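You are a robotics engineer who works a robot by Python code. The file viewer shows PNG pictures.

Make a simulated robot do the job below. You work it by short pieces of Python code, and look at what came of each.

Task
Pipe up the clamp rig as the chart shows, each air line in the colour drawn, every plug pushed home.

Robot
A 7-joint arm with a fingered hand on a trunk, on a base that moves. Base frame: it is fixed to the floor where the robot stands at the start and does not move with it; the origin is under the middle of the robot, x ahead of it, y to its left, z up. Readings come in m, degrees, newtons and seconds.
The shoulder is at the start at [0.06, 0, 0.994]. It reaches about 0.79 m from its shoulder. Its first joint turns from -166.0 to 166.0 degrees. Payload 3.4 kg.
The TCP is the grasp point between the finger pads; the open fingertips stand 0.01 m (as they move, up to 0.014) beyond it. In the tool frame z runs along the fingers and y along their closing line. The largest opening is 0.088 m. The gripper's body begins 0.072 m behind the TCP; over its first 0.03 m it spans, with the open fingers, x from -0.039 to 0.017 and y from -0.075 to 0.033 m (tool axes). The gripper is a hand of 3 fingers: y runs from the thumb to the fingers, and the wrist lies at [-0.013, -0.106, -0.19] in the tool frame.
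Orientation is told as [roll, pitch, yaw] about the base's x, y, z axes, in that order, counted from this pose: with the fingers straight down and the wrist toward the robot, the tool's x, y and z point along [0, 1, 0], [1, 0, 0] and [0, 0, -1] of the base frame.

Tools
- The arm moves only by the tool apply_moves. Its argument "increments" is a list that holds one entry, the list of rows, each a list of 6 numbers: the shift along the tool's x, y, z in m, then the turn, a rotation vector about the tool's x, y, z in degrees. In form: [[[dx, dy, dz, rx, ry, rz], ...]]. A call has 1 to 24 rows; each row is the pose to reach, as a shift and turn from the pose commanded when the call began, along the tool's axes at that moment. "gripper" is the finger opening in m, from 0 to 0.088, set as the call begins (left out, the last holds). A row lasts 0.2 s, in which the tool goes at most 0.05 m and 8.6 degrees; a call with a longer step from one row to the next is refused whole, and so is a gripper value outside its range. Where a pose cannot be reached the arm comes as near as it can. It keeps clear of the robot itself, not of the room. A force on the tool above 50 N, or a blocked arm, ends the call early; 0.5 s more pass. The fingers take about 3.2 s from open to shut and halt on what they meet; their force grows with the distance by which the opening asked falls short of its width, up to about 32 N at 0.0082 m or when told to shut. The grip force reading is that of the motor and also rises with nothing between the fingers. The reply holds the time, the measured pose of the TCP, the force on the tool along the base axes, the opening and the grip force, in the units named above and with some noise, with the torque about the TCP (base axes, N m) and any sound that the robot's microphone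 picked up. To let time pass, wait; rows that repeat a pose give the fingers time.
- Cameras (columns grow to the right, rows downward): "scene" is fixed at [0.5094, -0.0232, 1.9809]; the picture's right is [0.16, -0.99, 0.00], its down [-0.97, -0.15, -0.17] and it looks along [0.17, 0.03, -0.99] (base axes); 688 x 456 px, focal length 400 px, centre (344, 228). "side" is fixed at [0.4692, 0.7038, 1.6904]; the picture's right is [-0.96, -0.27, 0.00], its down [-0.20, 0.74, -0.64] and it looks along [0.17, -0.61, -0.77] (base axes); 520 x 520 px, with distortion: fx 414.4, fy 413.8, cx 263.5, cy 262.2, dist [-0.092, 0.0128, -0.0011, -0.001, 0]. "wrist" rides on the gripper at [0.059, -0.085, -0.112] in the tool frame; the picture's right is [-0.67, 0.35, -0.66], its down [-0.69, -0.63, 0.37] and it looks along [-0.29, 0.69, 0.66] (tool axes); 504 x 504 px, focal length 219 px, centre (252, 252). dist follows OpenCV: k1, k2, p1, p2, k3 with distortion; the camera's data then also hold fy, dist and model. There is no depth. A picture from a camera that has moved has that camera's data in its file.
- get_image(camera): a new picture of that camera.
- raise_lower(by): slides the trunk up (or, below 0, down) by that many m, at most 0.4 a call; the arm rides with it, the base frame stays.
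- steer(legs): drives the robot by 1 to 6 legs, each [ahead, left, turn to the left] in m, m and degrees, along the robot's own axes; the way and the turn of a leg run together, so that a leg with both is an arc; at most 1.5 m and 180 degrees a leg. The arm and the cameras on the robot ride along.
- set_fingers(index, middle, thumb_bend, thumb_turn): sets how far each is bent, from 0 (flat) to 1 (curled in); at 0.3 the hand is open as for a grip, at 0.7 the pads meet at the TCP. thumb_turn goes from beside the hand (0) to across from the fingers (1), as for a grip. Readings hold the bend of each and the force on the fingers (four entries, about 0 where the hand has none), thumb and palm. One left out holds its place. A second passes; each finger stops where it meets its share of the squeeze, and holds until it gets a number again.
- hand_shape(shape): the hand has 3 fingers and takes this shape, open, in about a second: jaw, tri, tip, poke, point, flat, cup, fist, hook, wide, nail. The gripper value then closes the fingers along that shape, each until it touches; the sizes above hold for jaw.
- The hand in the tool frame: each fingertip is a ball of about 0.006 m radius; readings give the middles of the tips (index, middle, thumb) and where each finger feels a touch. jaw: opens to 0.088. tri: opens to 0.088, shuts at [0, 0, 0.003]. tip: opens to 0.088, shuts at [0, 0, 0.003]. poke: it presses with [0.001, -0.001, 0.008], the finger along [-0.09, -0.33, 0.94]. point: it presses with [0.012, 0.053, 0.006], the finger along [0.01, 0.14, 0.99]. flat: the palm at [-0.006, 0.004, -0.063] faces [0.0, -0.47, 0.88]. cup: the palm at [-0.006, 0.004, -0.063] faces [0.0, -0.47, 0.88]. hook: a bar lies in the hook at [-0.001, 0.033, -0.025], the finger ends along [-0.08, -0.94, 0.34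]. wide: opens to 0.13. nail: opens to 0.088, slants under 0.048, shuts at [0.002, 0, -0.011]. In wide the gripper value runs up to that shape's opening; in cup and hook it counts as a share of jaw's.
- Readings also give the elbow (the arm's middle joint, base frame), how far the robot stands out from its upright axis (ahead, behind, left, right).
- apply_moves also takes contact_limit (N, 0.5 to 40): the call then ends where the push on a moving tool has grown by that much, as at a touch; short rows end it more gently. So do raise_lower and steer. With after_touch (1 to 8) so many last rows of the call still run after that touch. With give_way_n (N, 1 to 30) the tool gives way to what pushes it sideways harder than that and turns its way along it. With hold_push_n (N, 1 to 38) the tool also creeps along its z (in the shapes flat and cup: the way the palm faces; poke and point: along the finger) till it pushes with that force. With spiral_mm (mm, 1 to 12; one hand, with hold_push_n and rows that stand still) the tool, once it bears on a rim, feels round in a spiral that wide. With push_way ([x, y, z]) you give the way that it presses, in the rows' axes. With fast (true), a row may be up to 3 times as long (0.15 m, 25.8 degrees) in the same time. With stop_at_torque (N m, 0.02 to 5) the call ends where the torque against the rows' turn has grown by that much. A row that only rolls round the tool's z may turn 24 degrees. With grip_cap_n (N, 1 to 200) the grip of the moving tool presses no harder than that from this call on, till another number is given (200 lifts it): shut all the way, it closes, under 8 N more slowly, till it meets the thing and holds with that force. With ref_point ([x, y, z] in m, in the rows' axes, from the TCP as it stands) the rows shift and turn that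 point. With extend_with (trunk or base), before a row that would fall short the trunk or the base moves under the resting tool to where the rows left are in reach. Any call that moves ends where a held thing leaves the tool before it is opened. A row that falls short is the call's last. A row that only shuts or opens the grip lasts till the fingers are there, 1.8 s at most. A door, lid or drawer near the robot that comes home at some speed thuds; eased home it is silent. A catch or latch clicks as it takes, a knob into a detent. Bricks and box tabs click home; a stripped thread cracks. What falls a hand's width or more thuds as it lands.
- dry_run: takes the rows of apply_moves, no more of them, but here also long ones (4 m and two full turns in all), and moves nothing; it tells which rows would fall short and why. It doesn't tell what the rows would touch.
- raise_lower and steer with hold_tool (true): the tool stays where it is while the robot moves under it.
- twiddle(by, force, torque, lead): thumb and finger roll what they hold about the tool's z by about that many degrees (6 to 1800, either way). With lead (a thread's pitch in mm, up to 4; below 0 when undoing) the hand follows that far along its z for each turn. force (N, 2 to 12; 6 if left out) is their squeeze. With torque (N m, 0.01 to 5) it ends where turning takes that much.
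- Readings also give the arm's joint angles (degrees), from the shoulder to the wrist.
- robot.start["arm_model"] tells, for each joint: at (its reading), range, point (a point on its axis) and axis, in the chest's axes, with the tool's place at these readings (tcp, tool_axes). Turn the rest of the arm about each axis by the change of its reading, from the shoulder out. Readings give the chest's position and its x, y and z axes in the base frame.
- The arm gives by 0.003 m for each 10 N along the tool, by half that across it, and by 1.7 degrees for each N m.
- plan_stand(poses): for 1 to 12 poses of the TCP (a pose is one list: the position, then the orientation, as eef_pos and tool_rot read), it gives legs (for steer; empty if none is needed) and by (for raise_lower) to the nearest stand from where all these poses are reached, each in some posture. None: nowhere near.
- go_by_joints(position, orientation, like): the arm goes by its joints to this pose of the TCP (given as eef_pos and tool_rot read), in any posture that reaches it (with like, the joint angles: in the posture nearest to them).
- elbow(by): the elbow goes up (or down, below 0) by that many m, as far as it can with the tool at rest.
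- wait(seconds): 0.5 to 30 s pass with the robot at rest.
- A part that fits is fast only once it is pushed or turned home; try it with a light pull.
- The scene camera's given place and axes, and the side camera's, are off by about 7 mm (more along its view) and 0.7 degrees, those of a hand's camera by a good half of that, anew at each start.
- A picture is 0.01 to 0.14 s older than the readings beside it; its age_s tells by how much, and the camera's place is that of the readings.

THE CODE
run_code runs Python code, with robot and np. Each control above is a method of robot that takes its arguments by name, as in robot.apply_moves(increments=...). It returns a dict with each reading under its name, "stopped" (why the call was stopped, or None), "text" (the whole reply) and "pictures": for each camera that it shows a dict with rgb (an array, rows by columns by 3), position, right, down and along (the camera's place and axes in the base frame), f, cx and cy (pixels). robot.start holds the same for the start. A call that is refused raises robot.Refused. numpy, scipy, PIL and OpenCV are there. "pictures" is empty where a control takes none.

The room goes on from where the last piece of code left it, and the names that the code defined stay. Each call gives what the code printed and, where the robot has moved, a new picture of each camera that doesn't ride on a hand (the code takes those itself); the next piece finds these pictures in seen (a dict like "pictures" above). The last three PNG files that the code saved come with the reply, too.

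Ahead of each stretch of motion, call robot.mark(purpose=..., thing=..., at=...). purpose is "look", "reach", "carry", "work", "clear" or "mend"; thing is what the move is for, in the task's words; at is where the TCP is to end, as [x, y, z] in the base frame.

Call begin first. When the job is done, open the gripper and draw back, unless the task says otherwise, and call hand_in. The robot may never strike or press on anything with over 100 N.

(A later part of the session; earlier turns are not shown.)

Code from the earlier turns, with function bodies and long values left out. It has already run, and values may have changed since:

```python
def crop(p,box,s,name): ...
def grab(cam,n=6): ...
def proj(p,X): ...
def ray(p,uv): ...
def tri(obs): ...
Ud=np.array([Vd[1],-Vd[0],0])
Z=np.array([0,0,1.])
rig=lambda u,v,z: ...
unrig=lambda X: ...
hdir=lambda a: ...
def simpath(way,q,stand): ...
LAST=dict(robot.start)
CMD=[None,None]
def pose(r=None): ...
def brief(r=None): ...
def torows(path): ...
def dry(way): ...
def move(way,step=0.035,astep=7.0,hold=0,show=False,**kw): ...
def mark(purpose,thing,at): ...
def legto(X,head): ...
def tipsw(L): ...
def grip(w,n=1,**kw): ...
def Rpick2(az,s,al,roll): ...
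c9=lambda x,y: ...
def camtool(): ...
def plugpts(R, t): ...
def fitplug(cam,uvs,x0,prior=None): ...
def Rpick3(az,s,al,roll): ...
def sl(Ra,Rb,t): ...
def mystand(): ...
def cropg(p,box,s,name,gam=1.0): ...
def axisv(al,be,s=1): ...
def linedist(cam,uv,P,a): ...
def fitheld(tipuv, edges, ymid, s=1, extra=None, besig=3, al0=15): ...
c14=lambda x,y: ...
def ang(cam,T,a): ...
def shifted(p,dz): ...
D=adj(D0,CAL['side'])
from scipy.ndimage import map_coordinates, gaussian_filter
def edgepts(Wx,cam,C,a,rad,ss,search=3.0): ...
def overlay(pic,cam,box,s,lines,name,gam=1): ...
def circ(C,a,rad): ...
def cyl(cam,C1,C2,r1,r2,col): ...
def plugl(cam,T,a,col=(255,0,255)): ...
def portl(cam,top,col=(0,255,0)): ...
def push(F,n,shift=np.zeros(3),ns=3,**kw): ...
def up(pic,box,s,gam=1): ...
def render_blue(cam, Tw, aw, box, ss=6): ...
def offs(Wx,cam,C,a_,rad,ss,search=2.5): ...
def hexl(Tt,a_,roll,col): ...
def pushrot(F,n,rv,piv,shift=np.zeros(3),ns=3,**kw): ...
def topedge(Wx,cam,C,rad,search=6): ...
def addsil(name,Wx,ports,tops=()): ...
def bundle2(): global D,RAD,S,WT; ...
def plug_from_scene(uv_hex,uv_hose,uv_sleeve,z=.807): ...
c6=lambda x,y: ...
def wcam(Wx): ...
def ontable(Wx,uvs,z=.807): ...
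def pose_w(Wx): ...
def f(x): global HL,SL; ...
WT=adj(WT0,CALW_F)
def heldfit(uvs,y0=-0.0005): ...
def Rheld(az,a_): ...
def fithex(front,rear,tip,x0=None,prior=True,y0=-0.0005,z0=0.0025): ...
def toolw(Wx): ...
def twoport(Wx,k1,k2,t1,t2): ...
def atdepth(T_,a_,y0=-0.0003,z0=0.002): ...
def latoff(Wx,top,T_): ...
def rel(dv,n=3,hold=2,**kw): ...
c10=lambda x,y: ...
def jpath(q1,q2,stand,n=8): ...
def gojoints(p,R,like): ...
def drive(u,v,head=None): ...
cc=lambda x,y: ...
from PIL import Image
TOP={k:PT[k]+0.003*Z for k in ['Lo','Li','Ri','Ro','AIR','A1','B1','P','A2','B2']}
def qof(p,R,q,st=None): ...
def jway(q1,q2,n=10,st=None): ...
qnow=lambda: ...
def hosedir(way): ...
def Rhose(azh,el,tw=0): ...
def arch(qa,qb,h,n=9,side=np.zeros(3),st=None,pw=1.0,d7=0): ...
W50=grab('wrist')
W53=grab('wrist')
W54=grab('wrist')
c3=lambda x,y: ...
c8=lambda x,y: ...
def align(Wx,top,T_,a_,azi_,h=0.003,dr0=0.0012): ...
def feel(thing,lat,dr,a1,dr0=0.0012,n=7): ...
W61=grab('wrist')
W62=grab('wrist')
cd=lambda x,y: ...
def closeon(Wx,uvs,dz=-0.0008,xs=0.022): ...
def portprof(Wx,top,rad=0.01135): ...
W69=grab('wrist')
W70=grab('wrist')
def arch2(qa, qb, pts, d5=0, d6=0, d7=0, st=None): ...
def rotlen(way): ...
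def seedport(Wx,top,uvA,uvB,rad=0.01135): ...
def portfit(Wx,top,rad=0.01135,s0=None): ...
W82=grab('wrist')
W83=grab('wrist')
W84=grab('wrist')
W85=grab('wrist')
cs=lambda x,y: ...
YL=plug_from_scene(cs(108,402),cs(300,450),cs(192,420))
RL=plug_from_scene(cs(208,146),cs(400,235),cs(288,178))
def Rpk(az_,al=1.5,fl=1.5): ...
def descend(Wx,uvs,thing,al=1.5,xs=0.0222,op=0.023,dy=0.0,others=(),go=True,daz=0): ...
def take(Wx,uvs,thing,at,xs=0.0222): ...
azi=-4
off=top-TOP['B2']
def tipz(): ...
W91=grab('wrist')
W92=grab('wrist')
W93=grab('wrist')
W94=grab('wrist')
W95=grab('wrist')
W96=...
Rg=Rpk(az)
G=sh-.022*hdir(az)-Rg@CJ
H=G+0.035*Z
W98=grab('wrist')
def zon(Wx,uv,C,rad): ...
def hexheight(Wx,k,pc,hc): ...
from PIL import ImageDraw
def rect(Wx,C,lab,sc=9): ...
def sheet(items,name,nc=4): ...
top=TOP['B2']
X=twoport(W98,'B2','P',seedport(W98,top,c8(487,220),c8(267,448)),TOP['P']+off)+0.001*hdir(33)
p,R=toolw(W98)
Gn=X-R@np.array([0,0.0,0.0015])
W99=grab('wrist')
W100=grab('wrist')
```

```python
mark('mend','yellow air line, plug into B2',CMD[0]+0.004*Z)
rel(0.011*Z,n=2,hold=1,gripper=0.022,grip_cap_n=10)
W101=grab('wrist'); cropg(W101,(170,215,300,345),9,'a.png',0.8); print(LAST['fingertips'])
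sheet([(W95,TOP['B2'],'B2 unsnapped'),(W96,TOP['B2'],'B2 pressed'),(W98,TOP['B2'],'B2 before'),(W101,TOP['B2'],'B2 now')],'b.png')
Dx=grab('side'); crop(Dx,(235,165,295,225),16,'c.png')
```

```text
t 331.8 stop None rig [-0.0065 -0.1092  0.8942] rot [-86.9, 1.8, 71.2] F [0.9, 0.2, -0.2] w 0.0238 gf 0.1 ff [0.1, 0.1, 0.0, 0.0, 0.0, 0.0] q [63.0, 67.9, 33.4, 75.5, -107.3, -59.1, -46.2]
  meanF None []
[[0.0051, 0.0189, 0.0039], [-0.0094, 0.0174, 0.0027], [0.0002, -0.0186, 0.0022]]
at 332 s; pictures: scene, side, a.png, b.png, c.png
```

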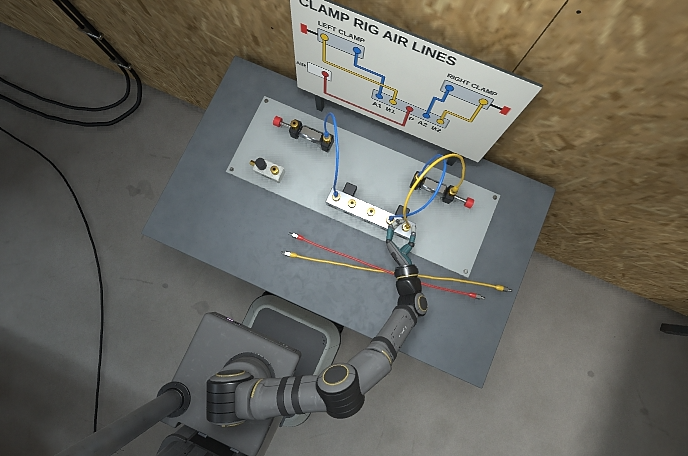

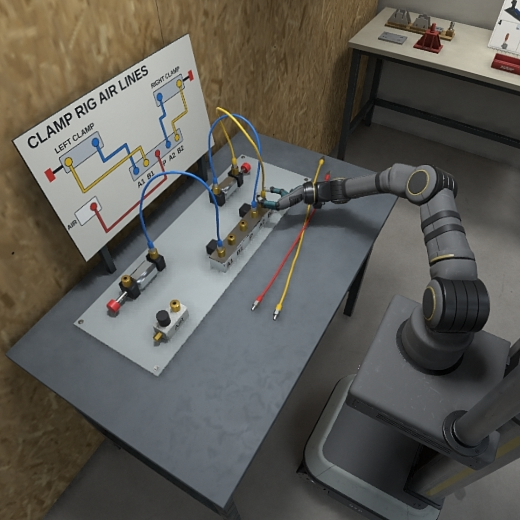

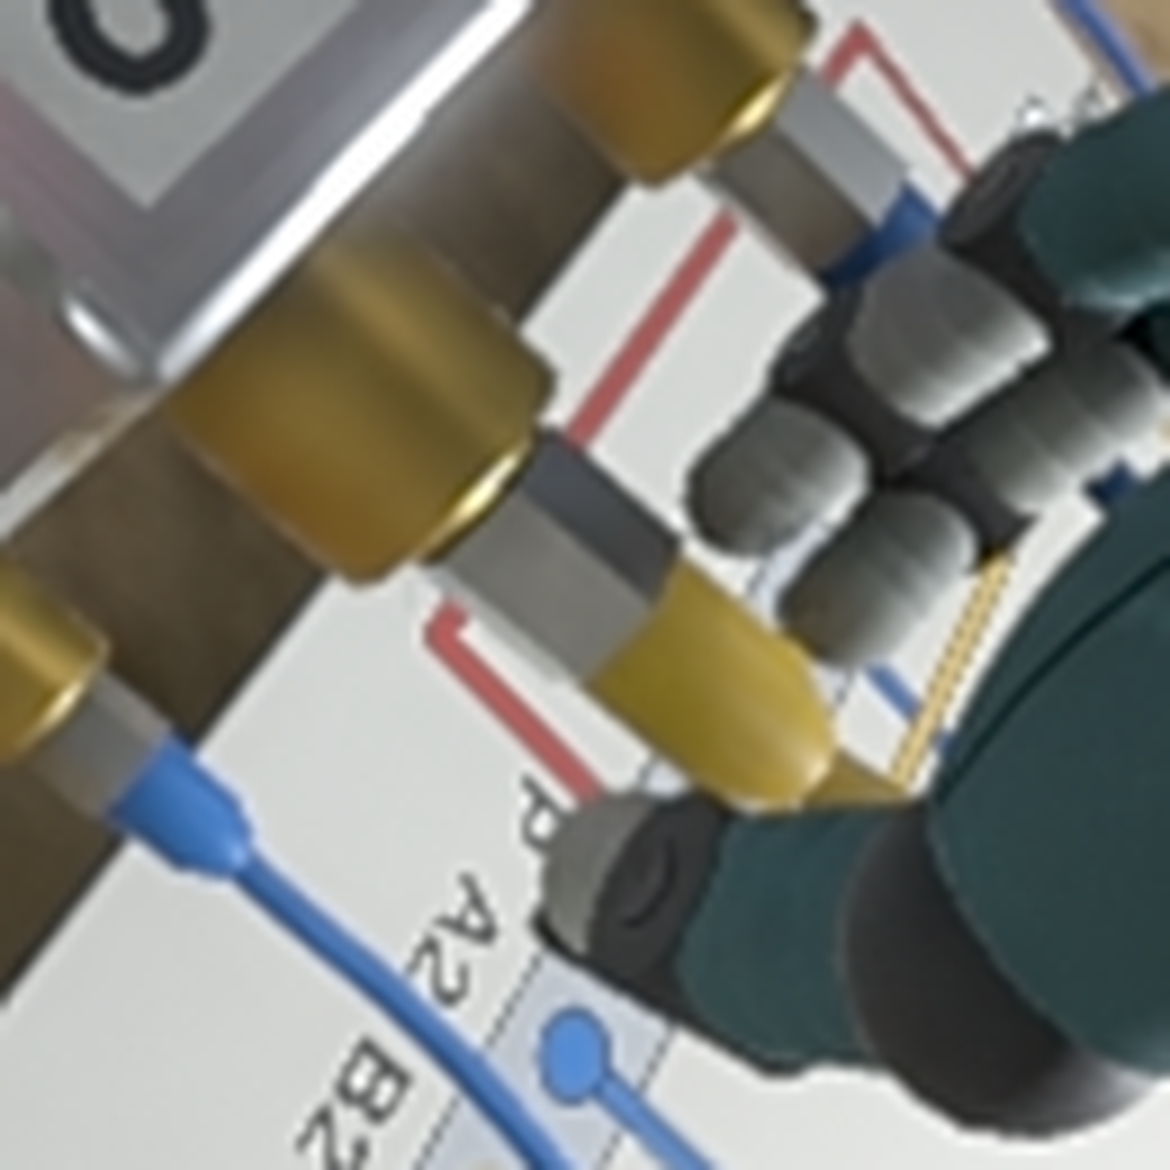

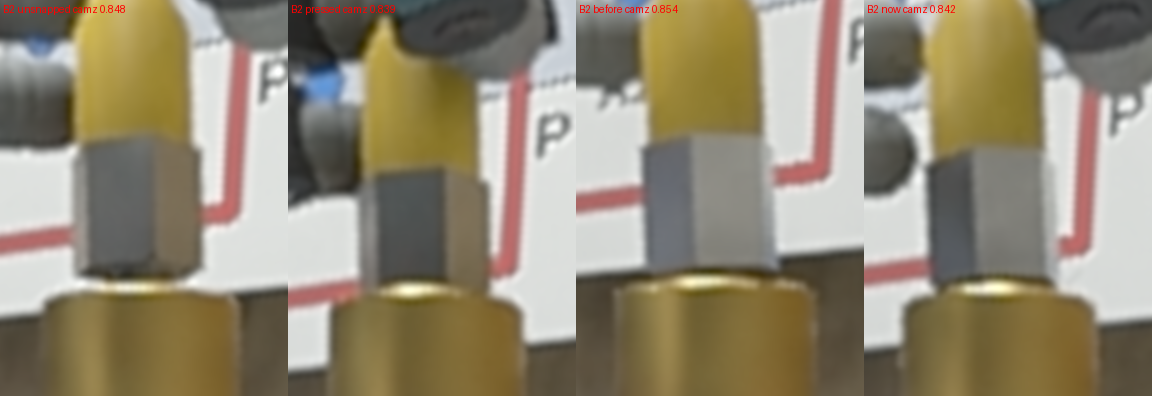

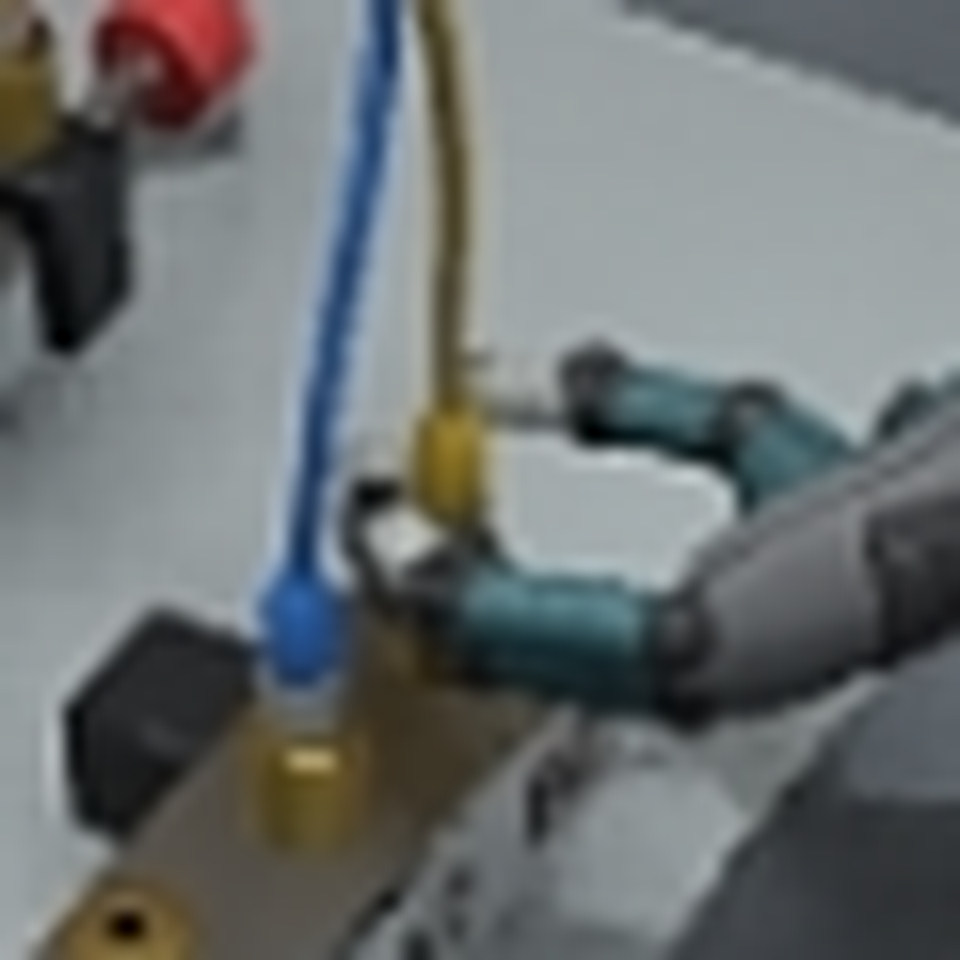

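```python
def sleeve_line(uv,x=0.0):
    o,v=ray(WT,uv); return [(o+v*(y-o[1])/v[1]).round(4).tolist() for y in(-0.003,0,0.003)]
print('now',sleeve_line(c8(695,672)))
print('held B2',sleeve_line(c8(690,632)))
print('pressed',sleeve_line(c8(672,668)))
print('sucked',sleeve_line(c8(790,633)))
print(unrig(toolw(W101)[0]),unrig(pose()[0]))
cd=lambda x,y:(235+x/16,165+y/16)
p,R=pose(); p=pose_w(W101)
ov=[(proj(D,[p+R@np.array(f_)+0.0006*k*Ud for k in(-1,1)]),(255,0,0)) for f_ in LAST['fingertips']]
cam=wcam(W101); X=tri([(D,cd(452,475)),(cam,c8(695,672))]); print(X)
overlay(Dx,D,(235,165,295,225),16,plugl(D,p+R@np.array([0.036,0,0.0028]),-Z),'a.png')
print([((proj(D,[p+R@np.array(f_)])[0]-[235,165])*16).round() for f_ in LAST['fingertips']])
```

```text
now [[0.0043, -0.003, -0.0058], [0.0022, 0.0, -0.0019], [0.0002, 0.003, 0.002]]
held B2 [[0.0077, -0.003, -0.0088], [0.0057, 0.0, -0.005], [0.0038, 0.003, -0.0013]]
pressed [[0.0053, -0.003, -0.0042], [0.0033, 0.0, -0.0003], [0.0013, 0.003, 0.0036]]
sucked [[0.0044, -0.003, -0.0165], [0.0024, 0.0, -0.013], [0.0004, 0.003, -0.0095]]
[-0.008  -0.1068  0.8944] [-0.0065 -0.1092  0.8942]
(array([ 0.7123, -0.166 ,  0.8915]), [np.float64(0.001502759879034093), np.float64(0.0015027598790342466)])
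[array([376., 518.]), array([380., 453.]), array([499., 380.])]
at 332 s; pictures: a.png
```

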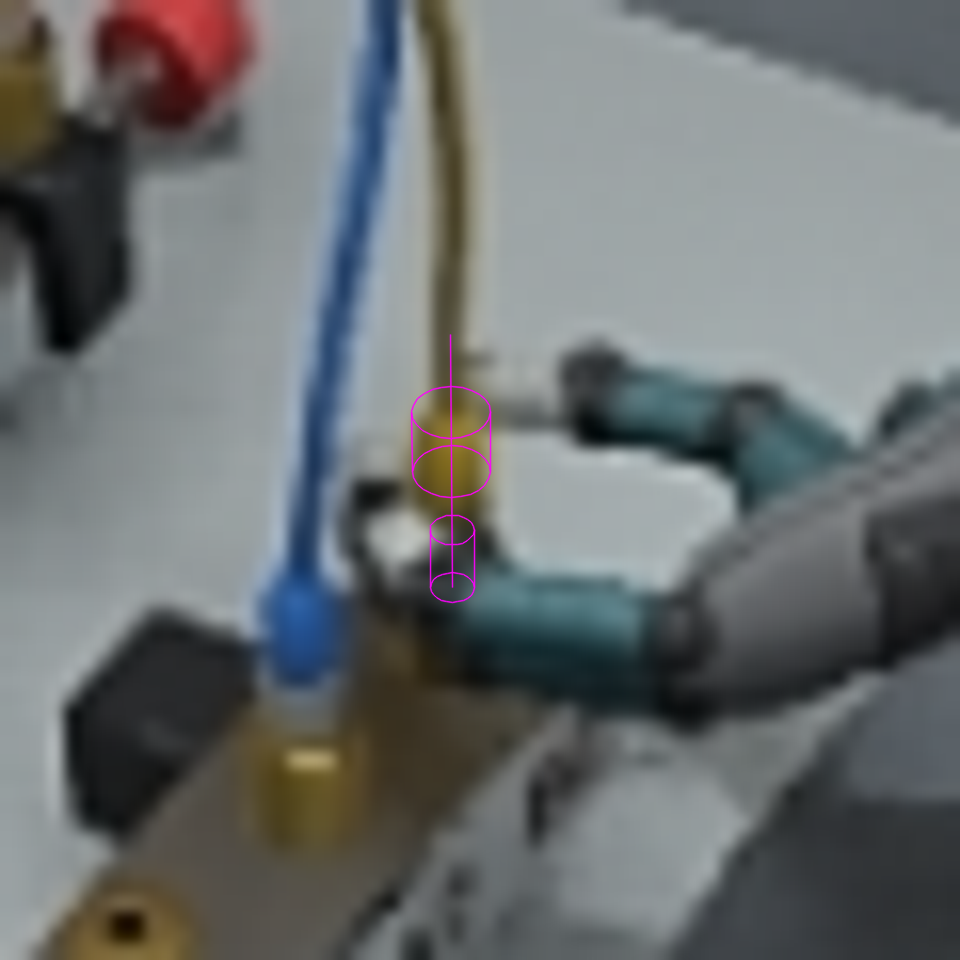

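```python
sheet([(W91,TOP['B2'],'B2 stuck 18N'),(W92,TOP['B2'],'B2 stuck 22N'),(W93,TOP['B2'],'B2 slipped 15N'),(W94,TOP['B2'],'B2 released'),
(W95,TOP['B2'],'B2 unsnapped'),(W96,TOP['B2'],'B2 snapped'),(W101,TOP['B2'],'B2 now'),(W101,TOP['A2'],'A2 now'),
(W83,TOP['Ro'],'Ro stuck'),(W84,TOP['Ro'],'Ro snapped'),(W85,TOP['Ro'],'Ro pull'),(W101,TOP['Ro'],'Ro now')],'a.png')
```

```text
at 332 s; pictures: a.png
```

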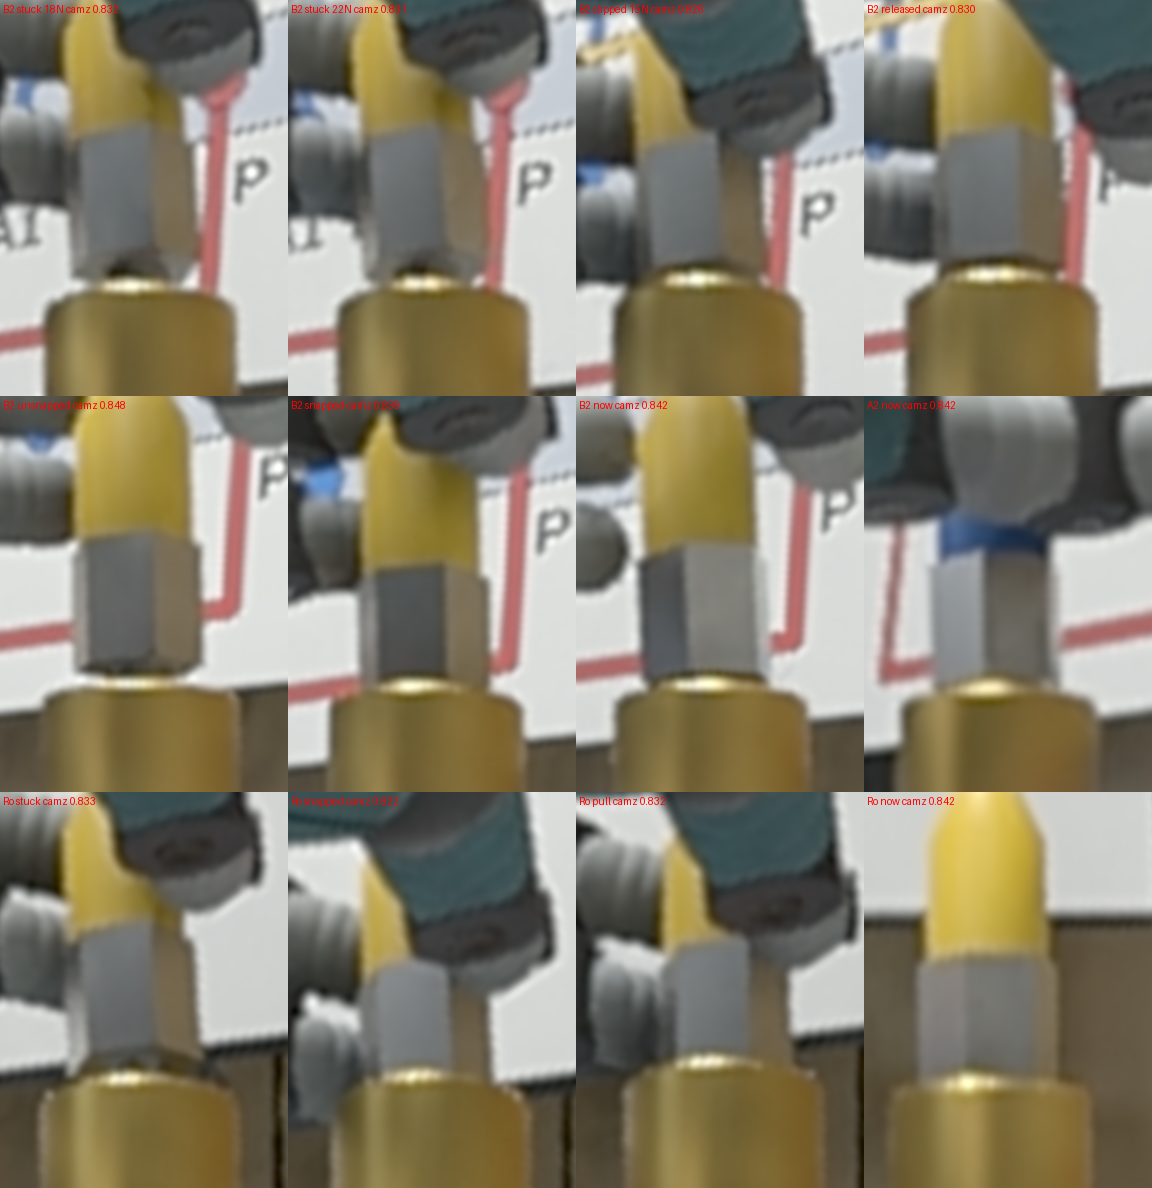

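```python
CMD[:]=pose_w(W101),pose()[1]; p,R=CMD
Gn=p-0.0015*hdir(azi)+0.0005*hdir(azi+90); Gn[2]=0.8995
mark('mend','yellow air line, plug into B2',Gn)
move([(Gn,R)],step=0.005,hold=1)
grip(0.0,3,grip_cap_n=10)
W102=grab('wrist'); cropg(W102,(170,215,300,345),9,'a.png',0.8)
if np.linalg.norm(LAST['contact_force'][:2])<3:
    mark('work','yellow air line, plug into B2',CMD[0]-0.005*Z)
    push(23,7,grip_cap_n=26)
    W103=grab('wrist'); cropg(W103,(170,215,300,345),9,'b.png',0.8)
    sheet([(W96,TOP['B2'],'B2 snapped'),(W101,TOP['B2'],'B2 before'),(W103,TOP['B2'],'B2 now')],'c.png')
```

```text
t 332.6 stop None rig [-0.0088 -0.1078  0.9004] rot [-86.9, 1.8, 71.2] F [-0.5, 0.2, -0.2] w 0.0225 gf 0.2 ff [0.1, 0.1, 0.1, 0.0, 0.0, 0.0] q [63.4, 66.8, 33.5, 76.5, -107.1, -59.0, -46.1]
   off cmd [-0.0002 -0.0004  0.0009] [0. 0. 0.]
t 335.3 stop None rig [-0.0091 -0.108   0.9007] rot [-86.9, 1.9, 71.2] F [-1.1, 0.1, 1.5] w 0.0069 gf 10.3 ff [3.9, 0.0, 0.0, 0.0, 8.8, 0.0] q [63.4, 66.8, 33.5, 76.4, -107.2, -59.1, -46.1]
  tips [[0.0046, 0.0096, 0.0019], [-0.0106, 0.0036, 0.0037], [-0.0013, -0.0128, 0.0024]] touch [[0.0044, 0.0048, 0.0034], None, [0.0011, -0.01, 0.0015]]
t 337.9 stop None rig [-0.0082 -0.1067  0.8957] rot [-87.8, 2.0, 71.3] F [-0.1, -1.3, 21.3] w 0.0021 gf 25.5 ff [13.5, 5.2, 0.0, 0.0, 23.9, 0.1] q [63.0, 68.1, 33.2, 75.4, -107.0, -59.6, -47.3]
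  meanF [-0.55, 0.61, 14.39] touch [[0.0055, 0.004, 0.0024], [-0.0065, 0.001, 0.0045], [-0.0007, -0.0083, 0.0021]] | []
at 339 s; pictures: scene, side, a.png, b.png, c.png
```

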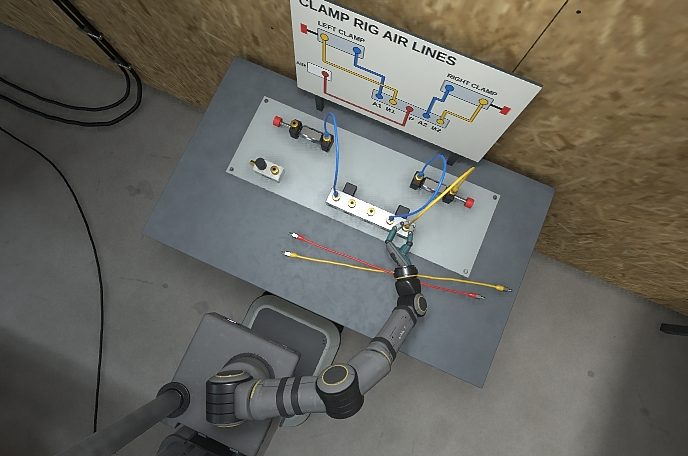

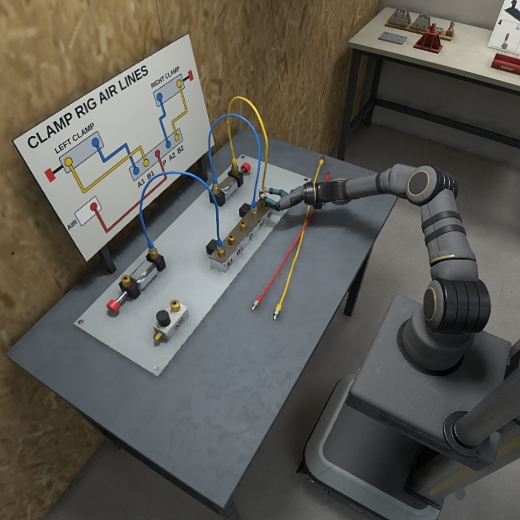

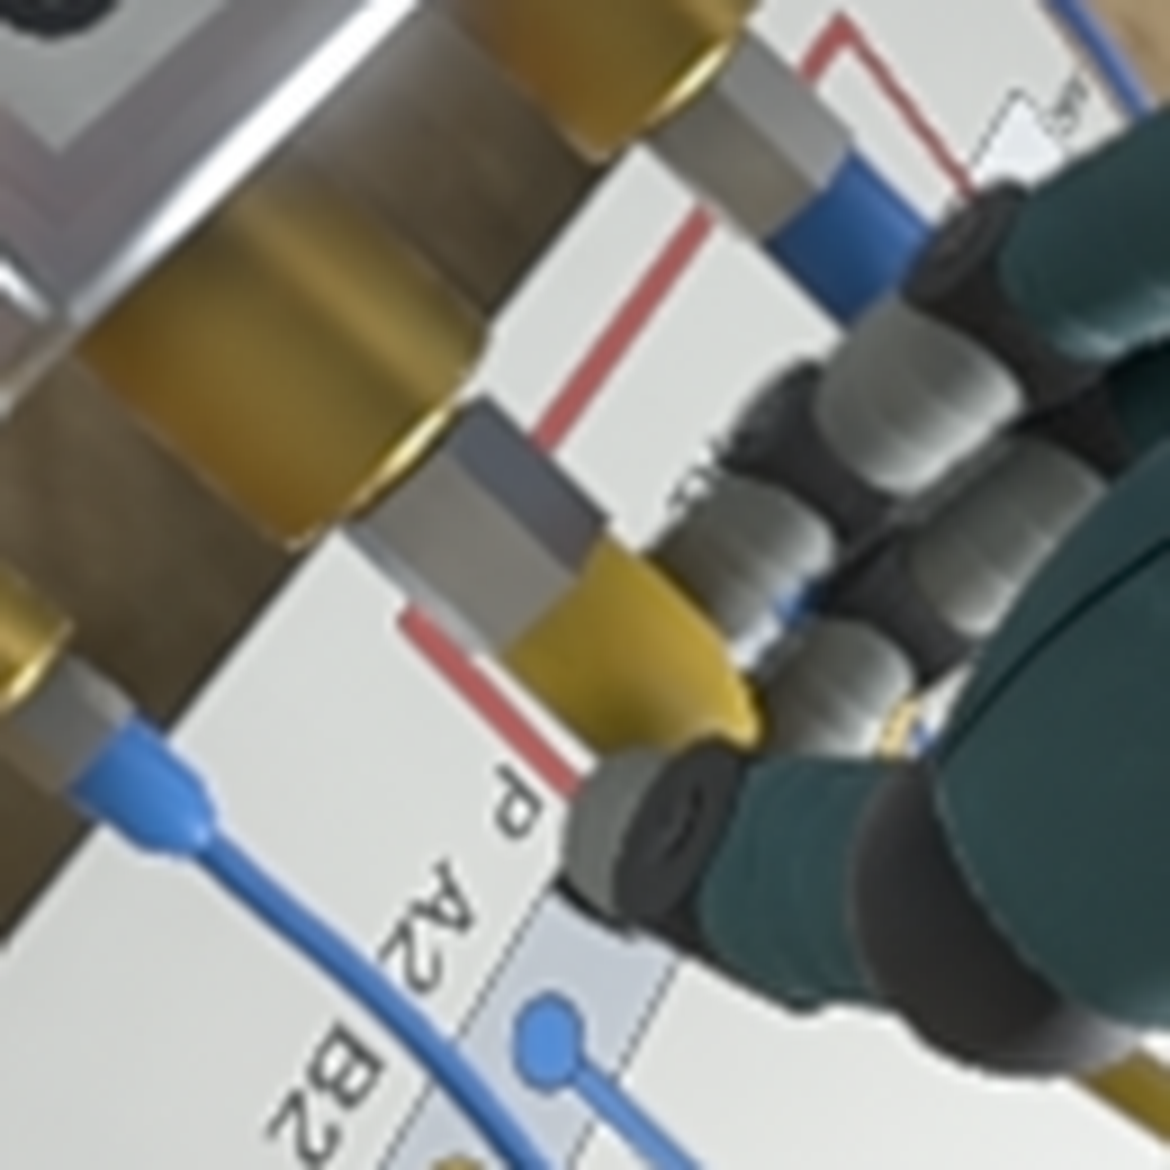

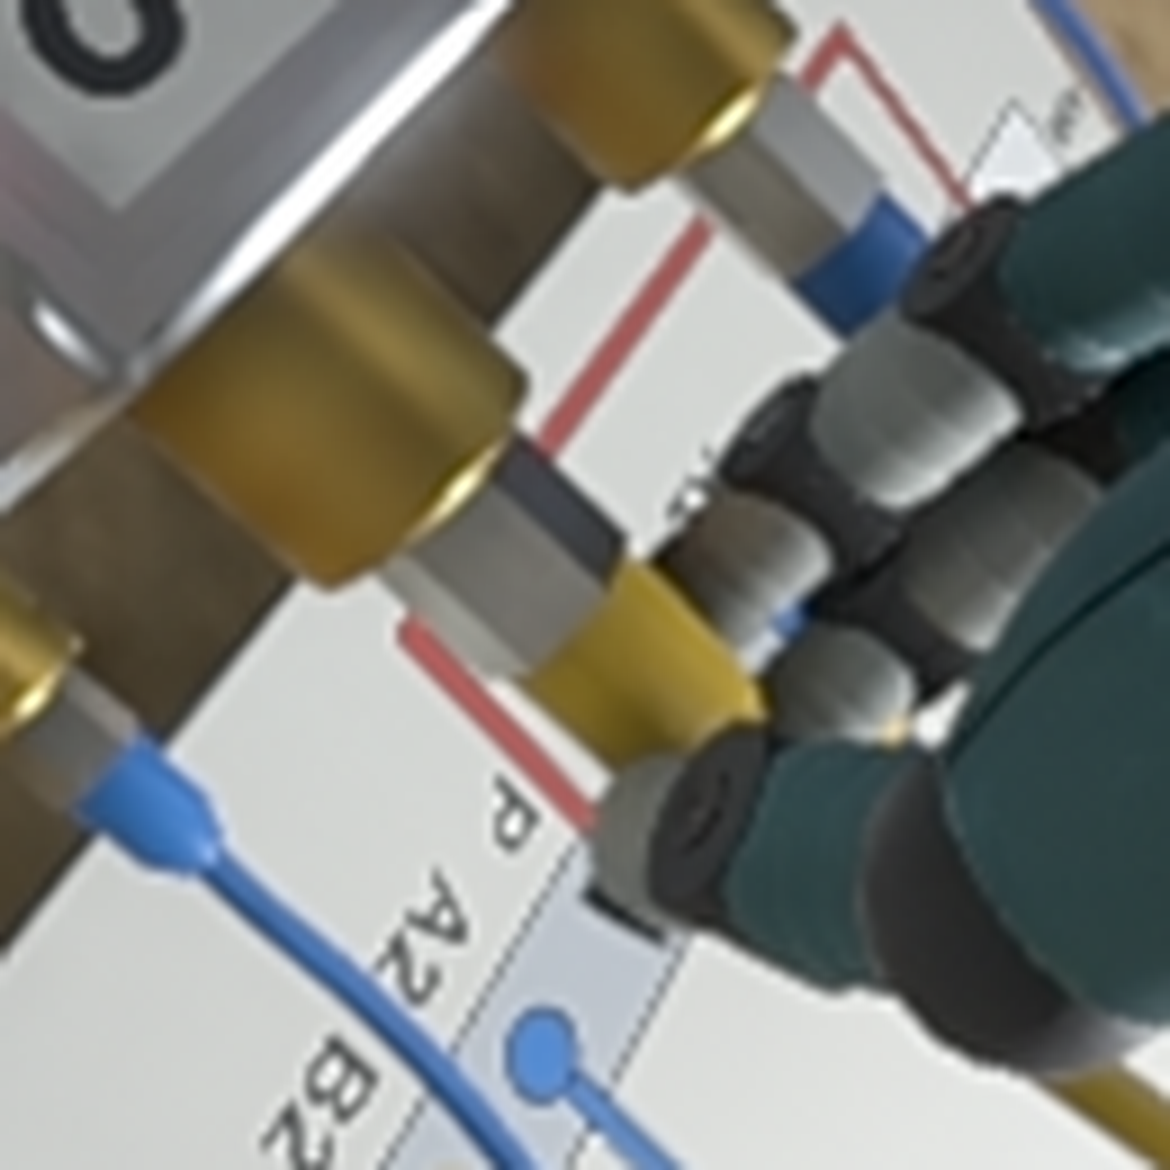

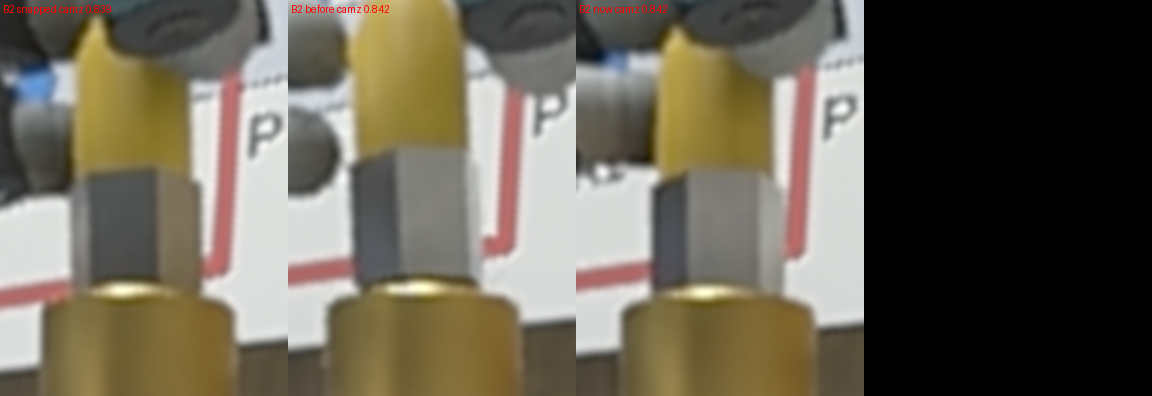

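```python
mark('clear','yellow air line, plug in B2',CMD[0]-0.04*hdir(azi)+0.015*Z)
rel(0.014*Z,n=2,hold=1,gripper=0.032,grip_cap_n=10)
W104=grab('wrist')
sheet([(W96,TOP['B2'],'B2 snapped'),(W104,TOP['B2'],'B2 now'),(W104,TOP['A2'],'A2'),(W104,TOP['A1'],'A1')],'c.png')
CMD[:]=pose_w(W104),pose()[1]; p,R=CMD; st=mystand()
B=p-0.04*hdir(azi)+0.015*Z
w1=[(B,R),(rig(-0.12,-0.06,0.945),sl(R,Rg,0.3)),(rig(-0.16,0.03,0.955),sl(R,Rg,0.6))]
qM,mm,ee,qs=simpath([tuple(CMD)]+w1,qnow(),st); print(qM.round(),mm)
qH,e=qof(H,Rg,[30,10,40,140,30,-10,-30]); print(qH.round()); jpath(qM,qH,st,6)
way=w1+jway(qM,qH,5)[1:-1]+[(H,Rg)]
q,mm,ee,qs=simpath([tuple(CMD)]+way,qnow(),st); print(q.round(),mm)
```

```text
t 339.9 stop None rig [-0.0091 -0.1072  0.9006] rot [-87.0, 1.8, 71.2] F [-0.5, -0.9, 0.2] w 0.0331 gf 0.1 ff [0.1, 0.1, 0.0, 0.0, 0.1, 0.0] q [63.2, 66.6, 33.1, 76.6, -106.7, -59.2, -46.2]
  meanF None []
[ 82.  -5.  57. 140. -69. -34.  12.] 7.244368891170893
[ 43.  12.  46. 141.  17.  -4. -28.]
0.0 tcp [-0.16   0.03   0.955] wrist [-0.329  0.012  1.091] elbow [-0.536  0.126  1.295]
0.2 tcp [-0.147  0.04   0.95 ] wrist [-0.319  0.032  1.083] elbow [-0.534  0.114  1.295]
0.4 tcp [-0.145  0.056  0.932] wrist [-0.312  0.054  1.073] elbow [-0.527  0.103  1.294]
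0.6 tcp [-0.156  0.08   0.905] wrist [-0.306  0.078  1.062] elbow [-0.518  0.094  1.292]
0.8 tcp [-0.176  0.116  0.874] wrist [-0.303  0.102  1.051] elbow [-0.506  0.087  1.288]
1.0 tcp [-0.207  0.162  0.846] wrist [-0.303  0.127  1.039] elbow [-0.491  0.084  1.284]
[ 42.  12.  45. 141.  13.  -4. -23.] 6.4139203726766425
at 341 s; pictures: scene, side, c.png
```

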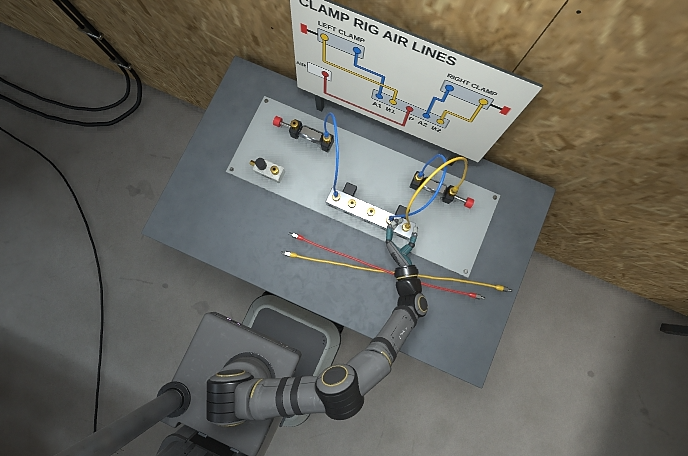

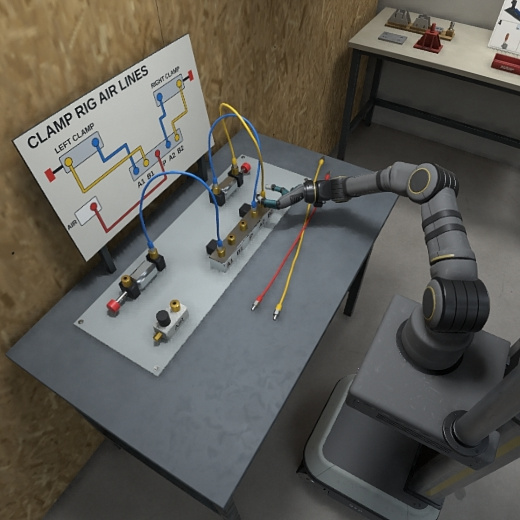

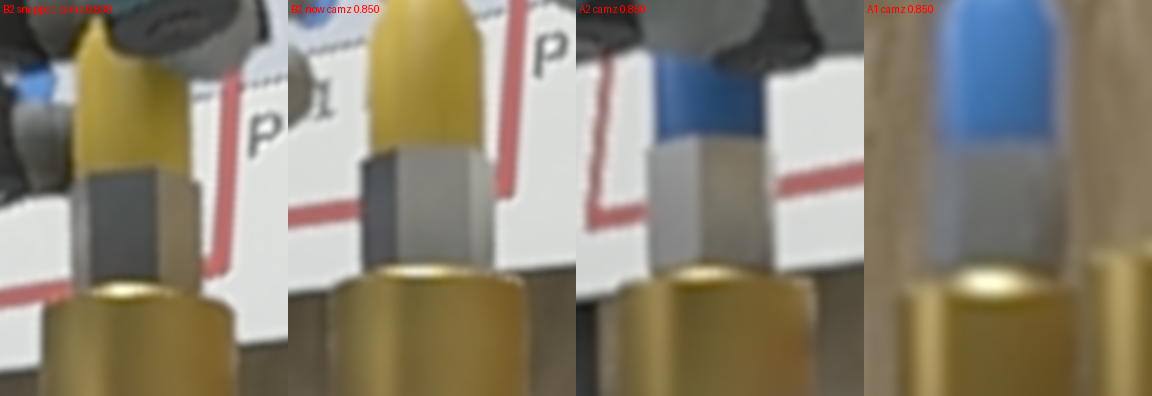

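```python
Gn=p-0.0015*hdir(azi+90)+0.0005*hdir(azi); Gn[2]=0.8925
mark('work','yellow air line, light pull at B2',Gn)
move([(Gn,R)],step=0.005,hold=1,gripper=0.02)
grip(0.0,3,grip_cap_n=10)
if np.linalg.norm(LAST['contact_force'][:2])<3:
    rel(0.008*Z,n=4,hold=2,grip_cap_n=17)
W105=grab('wrist'); cropg(W105,(170,215,300,345),9,'b.png',0.8)
sheet([(W104,TOP['B2'],'B2 before'),(W105,TOP['B2'],'B2 pull')],'c.png')
```

```text
t 341.9 stop None rig [-0.0078 -0.1082  0.8914] rot [-87.0, 1.8, 71.2] F [0.3, -0.2, 0.2] w 0.0207 gf 0.0 ff [0.0, 0.0, 0.0, 0.0, 0.0, 0.1] q [62.8, 68.0, 32.6, 75.4, -106.9, -59.6, -46.7]
   off cmd [ 0.0016  0.0002 -0.0011] [-0. -0. -0.]
t 343.2 stop None rig [-0.0079 -0.1086  0.8917] rot [-87.1, 1.8, 71.2] F [0.8, 0.0, 0.2] w 0.011 gf 7.3 ff [3.7, 1.8, 0.0, 0.1, 6.3, 0.1] q [62.8, 68.0, 32.6, 75.4, -106.9, -59.7, -46.6]
  tips [[0.0047, 0.0107, 0.0032], [-0.0098, 0.0104, 0.0034], [0.0002, -0.0118, 0.0018]] touch [[0.0046, 0.0064, 0.0045], [-0.008, 0.0061, 0.0045], [-0.0001, -0.0067, 0.001]]
t 344.5 stop None rig [-0.0069 -0.1095  0.8969] rot [-86.7, 1.8, 71.3] F [-2.3, -0.2, -13.0] w 0.0088 gf 16.9 ff [10.6, 2.3, 0.1, 0.0, 14.7, 0.0] q [62.8, 67.0, 32.6, 75.7, -106.8, -59.5, -45.9]
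  meanF [-1.11, -0.08, -10.66] []
at 345 s; pictures: scene, side, b.png, c.png
```

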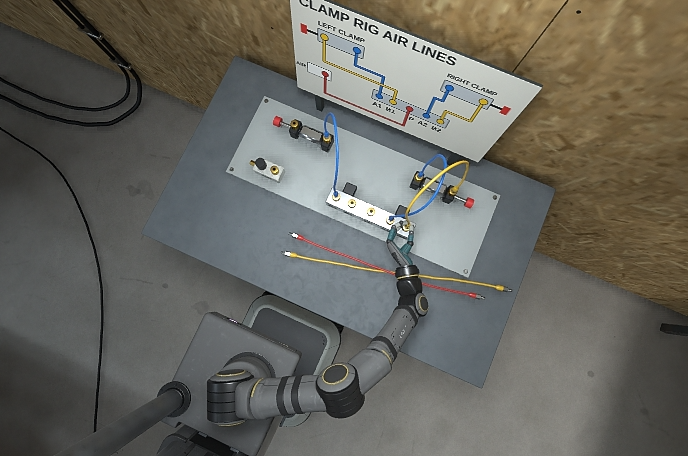

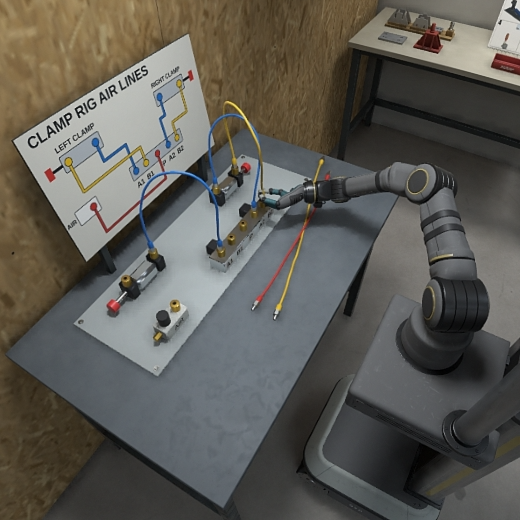

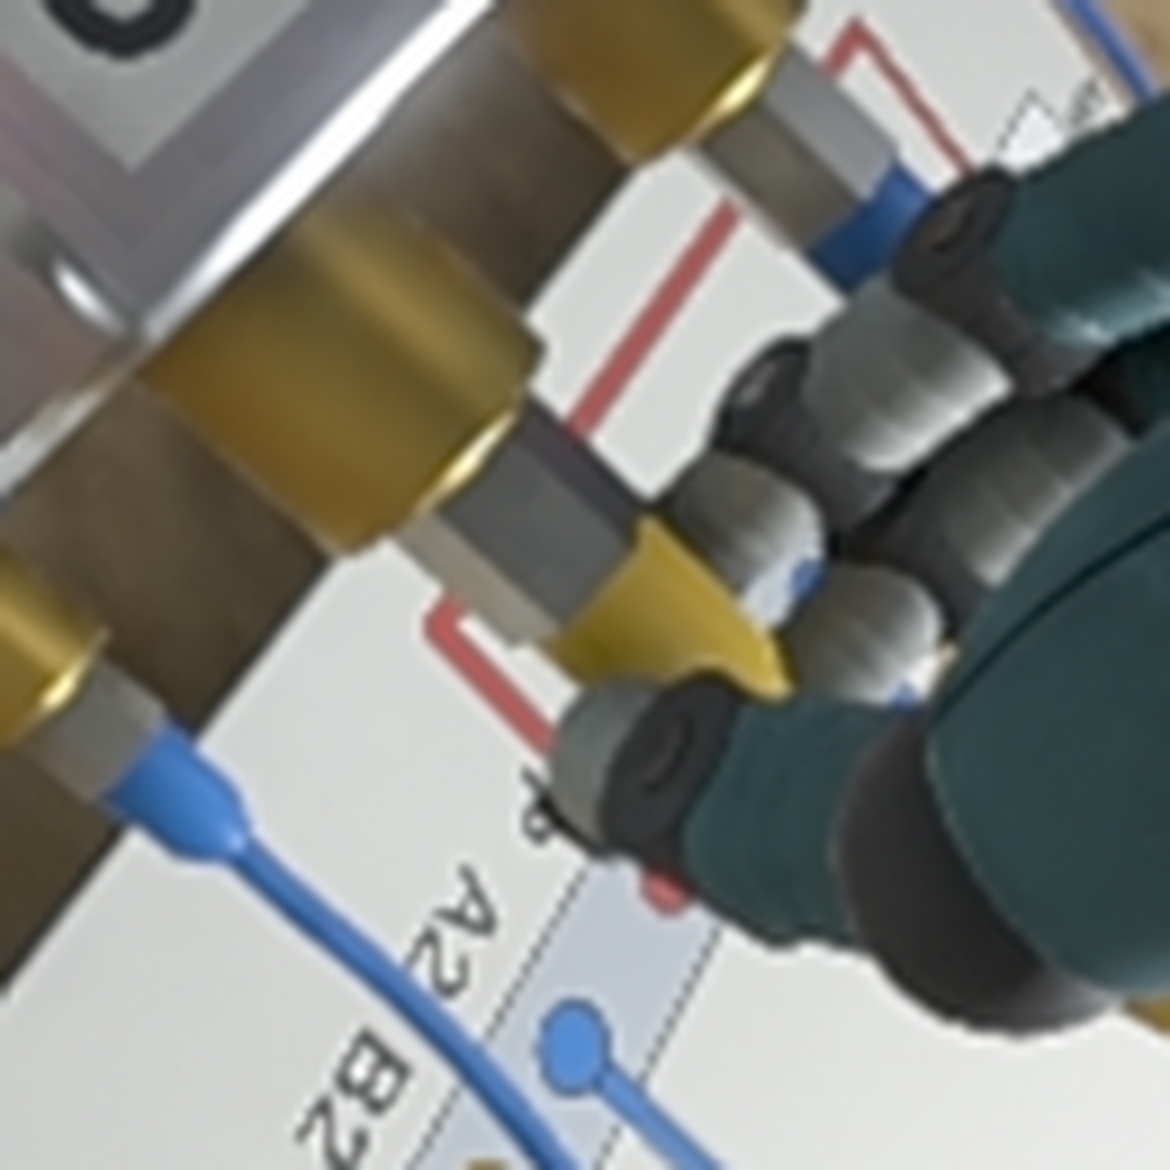

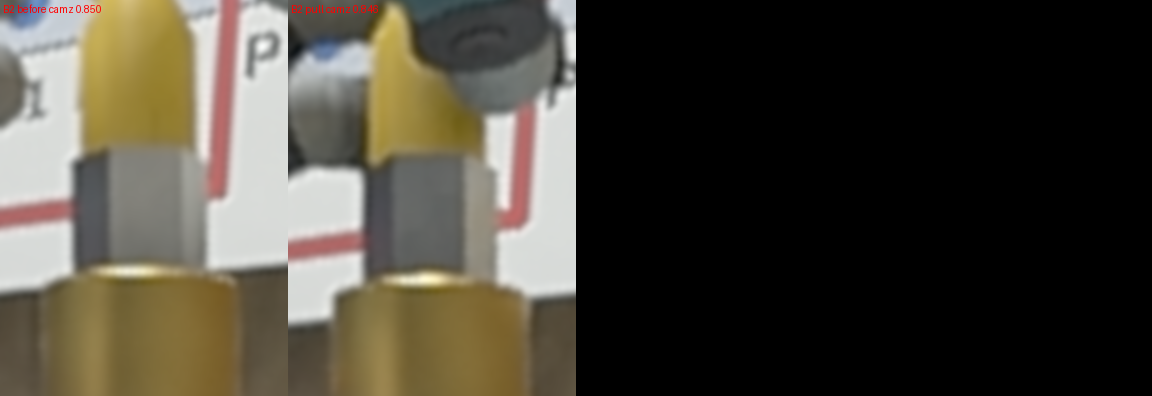

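```python
import inspect
p,R=pose(); print(unrig(p), qnow(), azi)
print(unrig(G),unrig(H),YL,RL)
```

```text
[-0.0069 -0.1095  0.8969] [  62.8   67.    32.6   75.7 -106.8  -59.5  -45.9] -4
[-0.2067  0.1621  0.8115] [-0.2067  0.1621  0.8465] (array([0.5898, 0.1647, 0.807 ]), np.float64(99.94124913446853)) (array([0.6481, 0.1533, 0.807 ]), np.float64(89.05082521449579))
at 345 s; pictures: none, as the robot has not moved
```

```python
p,R=pose()
B=p-0.04*hdir(azi)+0.015*Z
w1=[(B,R),(rig(-0.12,-0.06,0.945),sl(R,Rg,0.3)),(rig(-0.16,0.03,0.955),sl(R,Rg,0.6))]
st=mystand()
out=simpath(w1,qnow(),st)
print(out)
qM=out[0]
qH=qof(H,Rg,[30,10,40,140,30,-10,-30])[0]
print(qH)
way=w1+jway(qM,qH,5)[1:-1]+[(H,Rg)]
for a_,b_ in way: print(unrig(a_))
print(simpath(way,qnow(),st))
Image=__import__('PIL.Image').Image
Image.fromarray(seen['scene']['rgb']).resize((1376,912)).save('s.png')
Image.fromarray(seen['side']['rgb']).resize((1040,1040)).save('d.png')
```

```text
(array([ 81.4573,  -5.5708,  56.2474, 140.0482, -69.2566, -34.3004,  12.605 ]), np.float64(6.951758405941149), np.float64(0.0001616641455321252), array([[  73.517 ,   52.9767,   35.477 ,   98.336 , -100.7713,  -56.9562,  -47.8534],
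       [  76.8832,   46.0337,   37.4185,  107.361 ,  -95.443 ,  -53.6559,  -45.0932],
       [  79.6119,   39.1158,   39.5954,  115.153 ,  -89.9301,  -50.6737,  -41.48  ],
       [  81.5688,   32.2764,   42.0164,  121.7067,  -84.3504,  -47.7917,  -36.9096],
       [  82.673 ,   25.5885,   44.6807,  127.038 ,  -78.8616,  -44.783 ,  -31.2872],
       [  83.3855,   18.388 ,   47.6707,  131.6518,  -73.9289,  -41.9371,  -24.0586],
       [  83.6908,   10.5807,   50.9018,  135.4757,  -70.1869,  -39.2927,  -14.6044],
       [  83.2811,    2.3364,   53.9921,  138.3026,  -68.4879,  -36.8428,   -2.2916],
       [  81.4573,   -5.5708,   56.2474,  140.0482,  -69.2566,  -34.3004,   12.605 ]]))
[ 43.2706  11.4419  46.2813 140.8397  17.7161  -3.9981 -27.6753]
[-0.0468 -0.1067  0.9119]
[-0.12  -0.06   0.945]
[-0.16   0.03   0.955]
[-0.1448  0.043   0.9474]
[-0.1484  0.0663  0.9203]
[-0.1697  0.106   0.8824]
[-0.2067  0.1621  0.8465]
(array([ 42.4619,  11.2402,  45.404 , 140.8674,  13.7558,  -3.9365, -23.6097]), np.float64(6.132613513284724), np.float64(0.0001641654916000006), array([[  73.6771,   52.675 ,   35.5592,   98.7547, -100.5467,  -56.8019,  -47.7487],
       [  77.1551,   45.4333,   37.6072,  108.0895,  -94.9731,  -53.3811,  -44.8145],
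       [  79.9281,   38.2209,   39.9132,  116.0823,  -89.2084,  -50.2886,  -40.9407],
       [  81.8377,   31.1153,   42.4847,  122.7171,  -83.3872,  -47.2665,  -36.015 ],
       [  82.9196,   23.8829,   45.4911,  128.4123,  -77.382 ,  -44.1524,  -30.1036],
       [  83.6162,   15.3304,   49.2655,  133.9938,  -71.2271,  -41.4491,  -22.5638],
       [  83.6952,    5.9653,   53.1381,  138.2277,  -67.0419,  -39.0933,  -11.6032],
       [  82.7312,   -2.382 ,   55.795 ,  140.2142,  -66.8192,  -36.5193,    2.7819],
       [  80.8574,   -5.7183,   57.2312,  140.5451,  -64.6407,  -32.8253,   11.9915],
       [  79.577 ,   -1.6362,   61.5553,  140.1944,  -47.5832,  -26.6005,    3.3857],
       [  77.0939,    2.2482,   64.1237,  140.2827,  -32.4118,  -20.3068,   -4.461 ],
       [  69.2316,    6.1248,   60.9295,  140.1741,  -15.0622,  -15.3039,  -15.2971],
       [  58.9942,    7.9593,   54.7803,  140.642 ,   -0.9826,  -11.7476,  -21.8794],
       [  50.7811,    9.7509,   50.0286,  140.5586,    7.2947,   -7.5503,  -23.9542],
       [  42.4619,   11.2402,   45.404 ,  140.8674,   13.7558,   -3.9365,  -23.6097]]))
at 345 s; pictures: s.png, d.png
```

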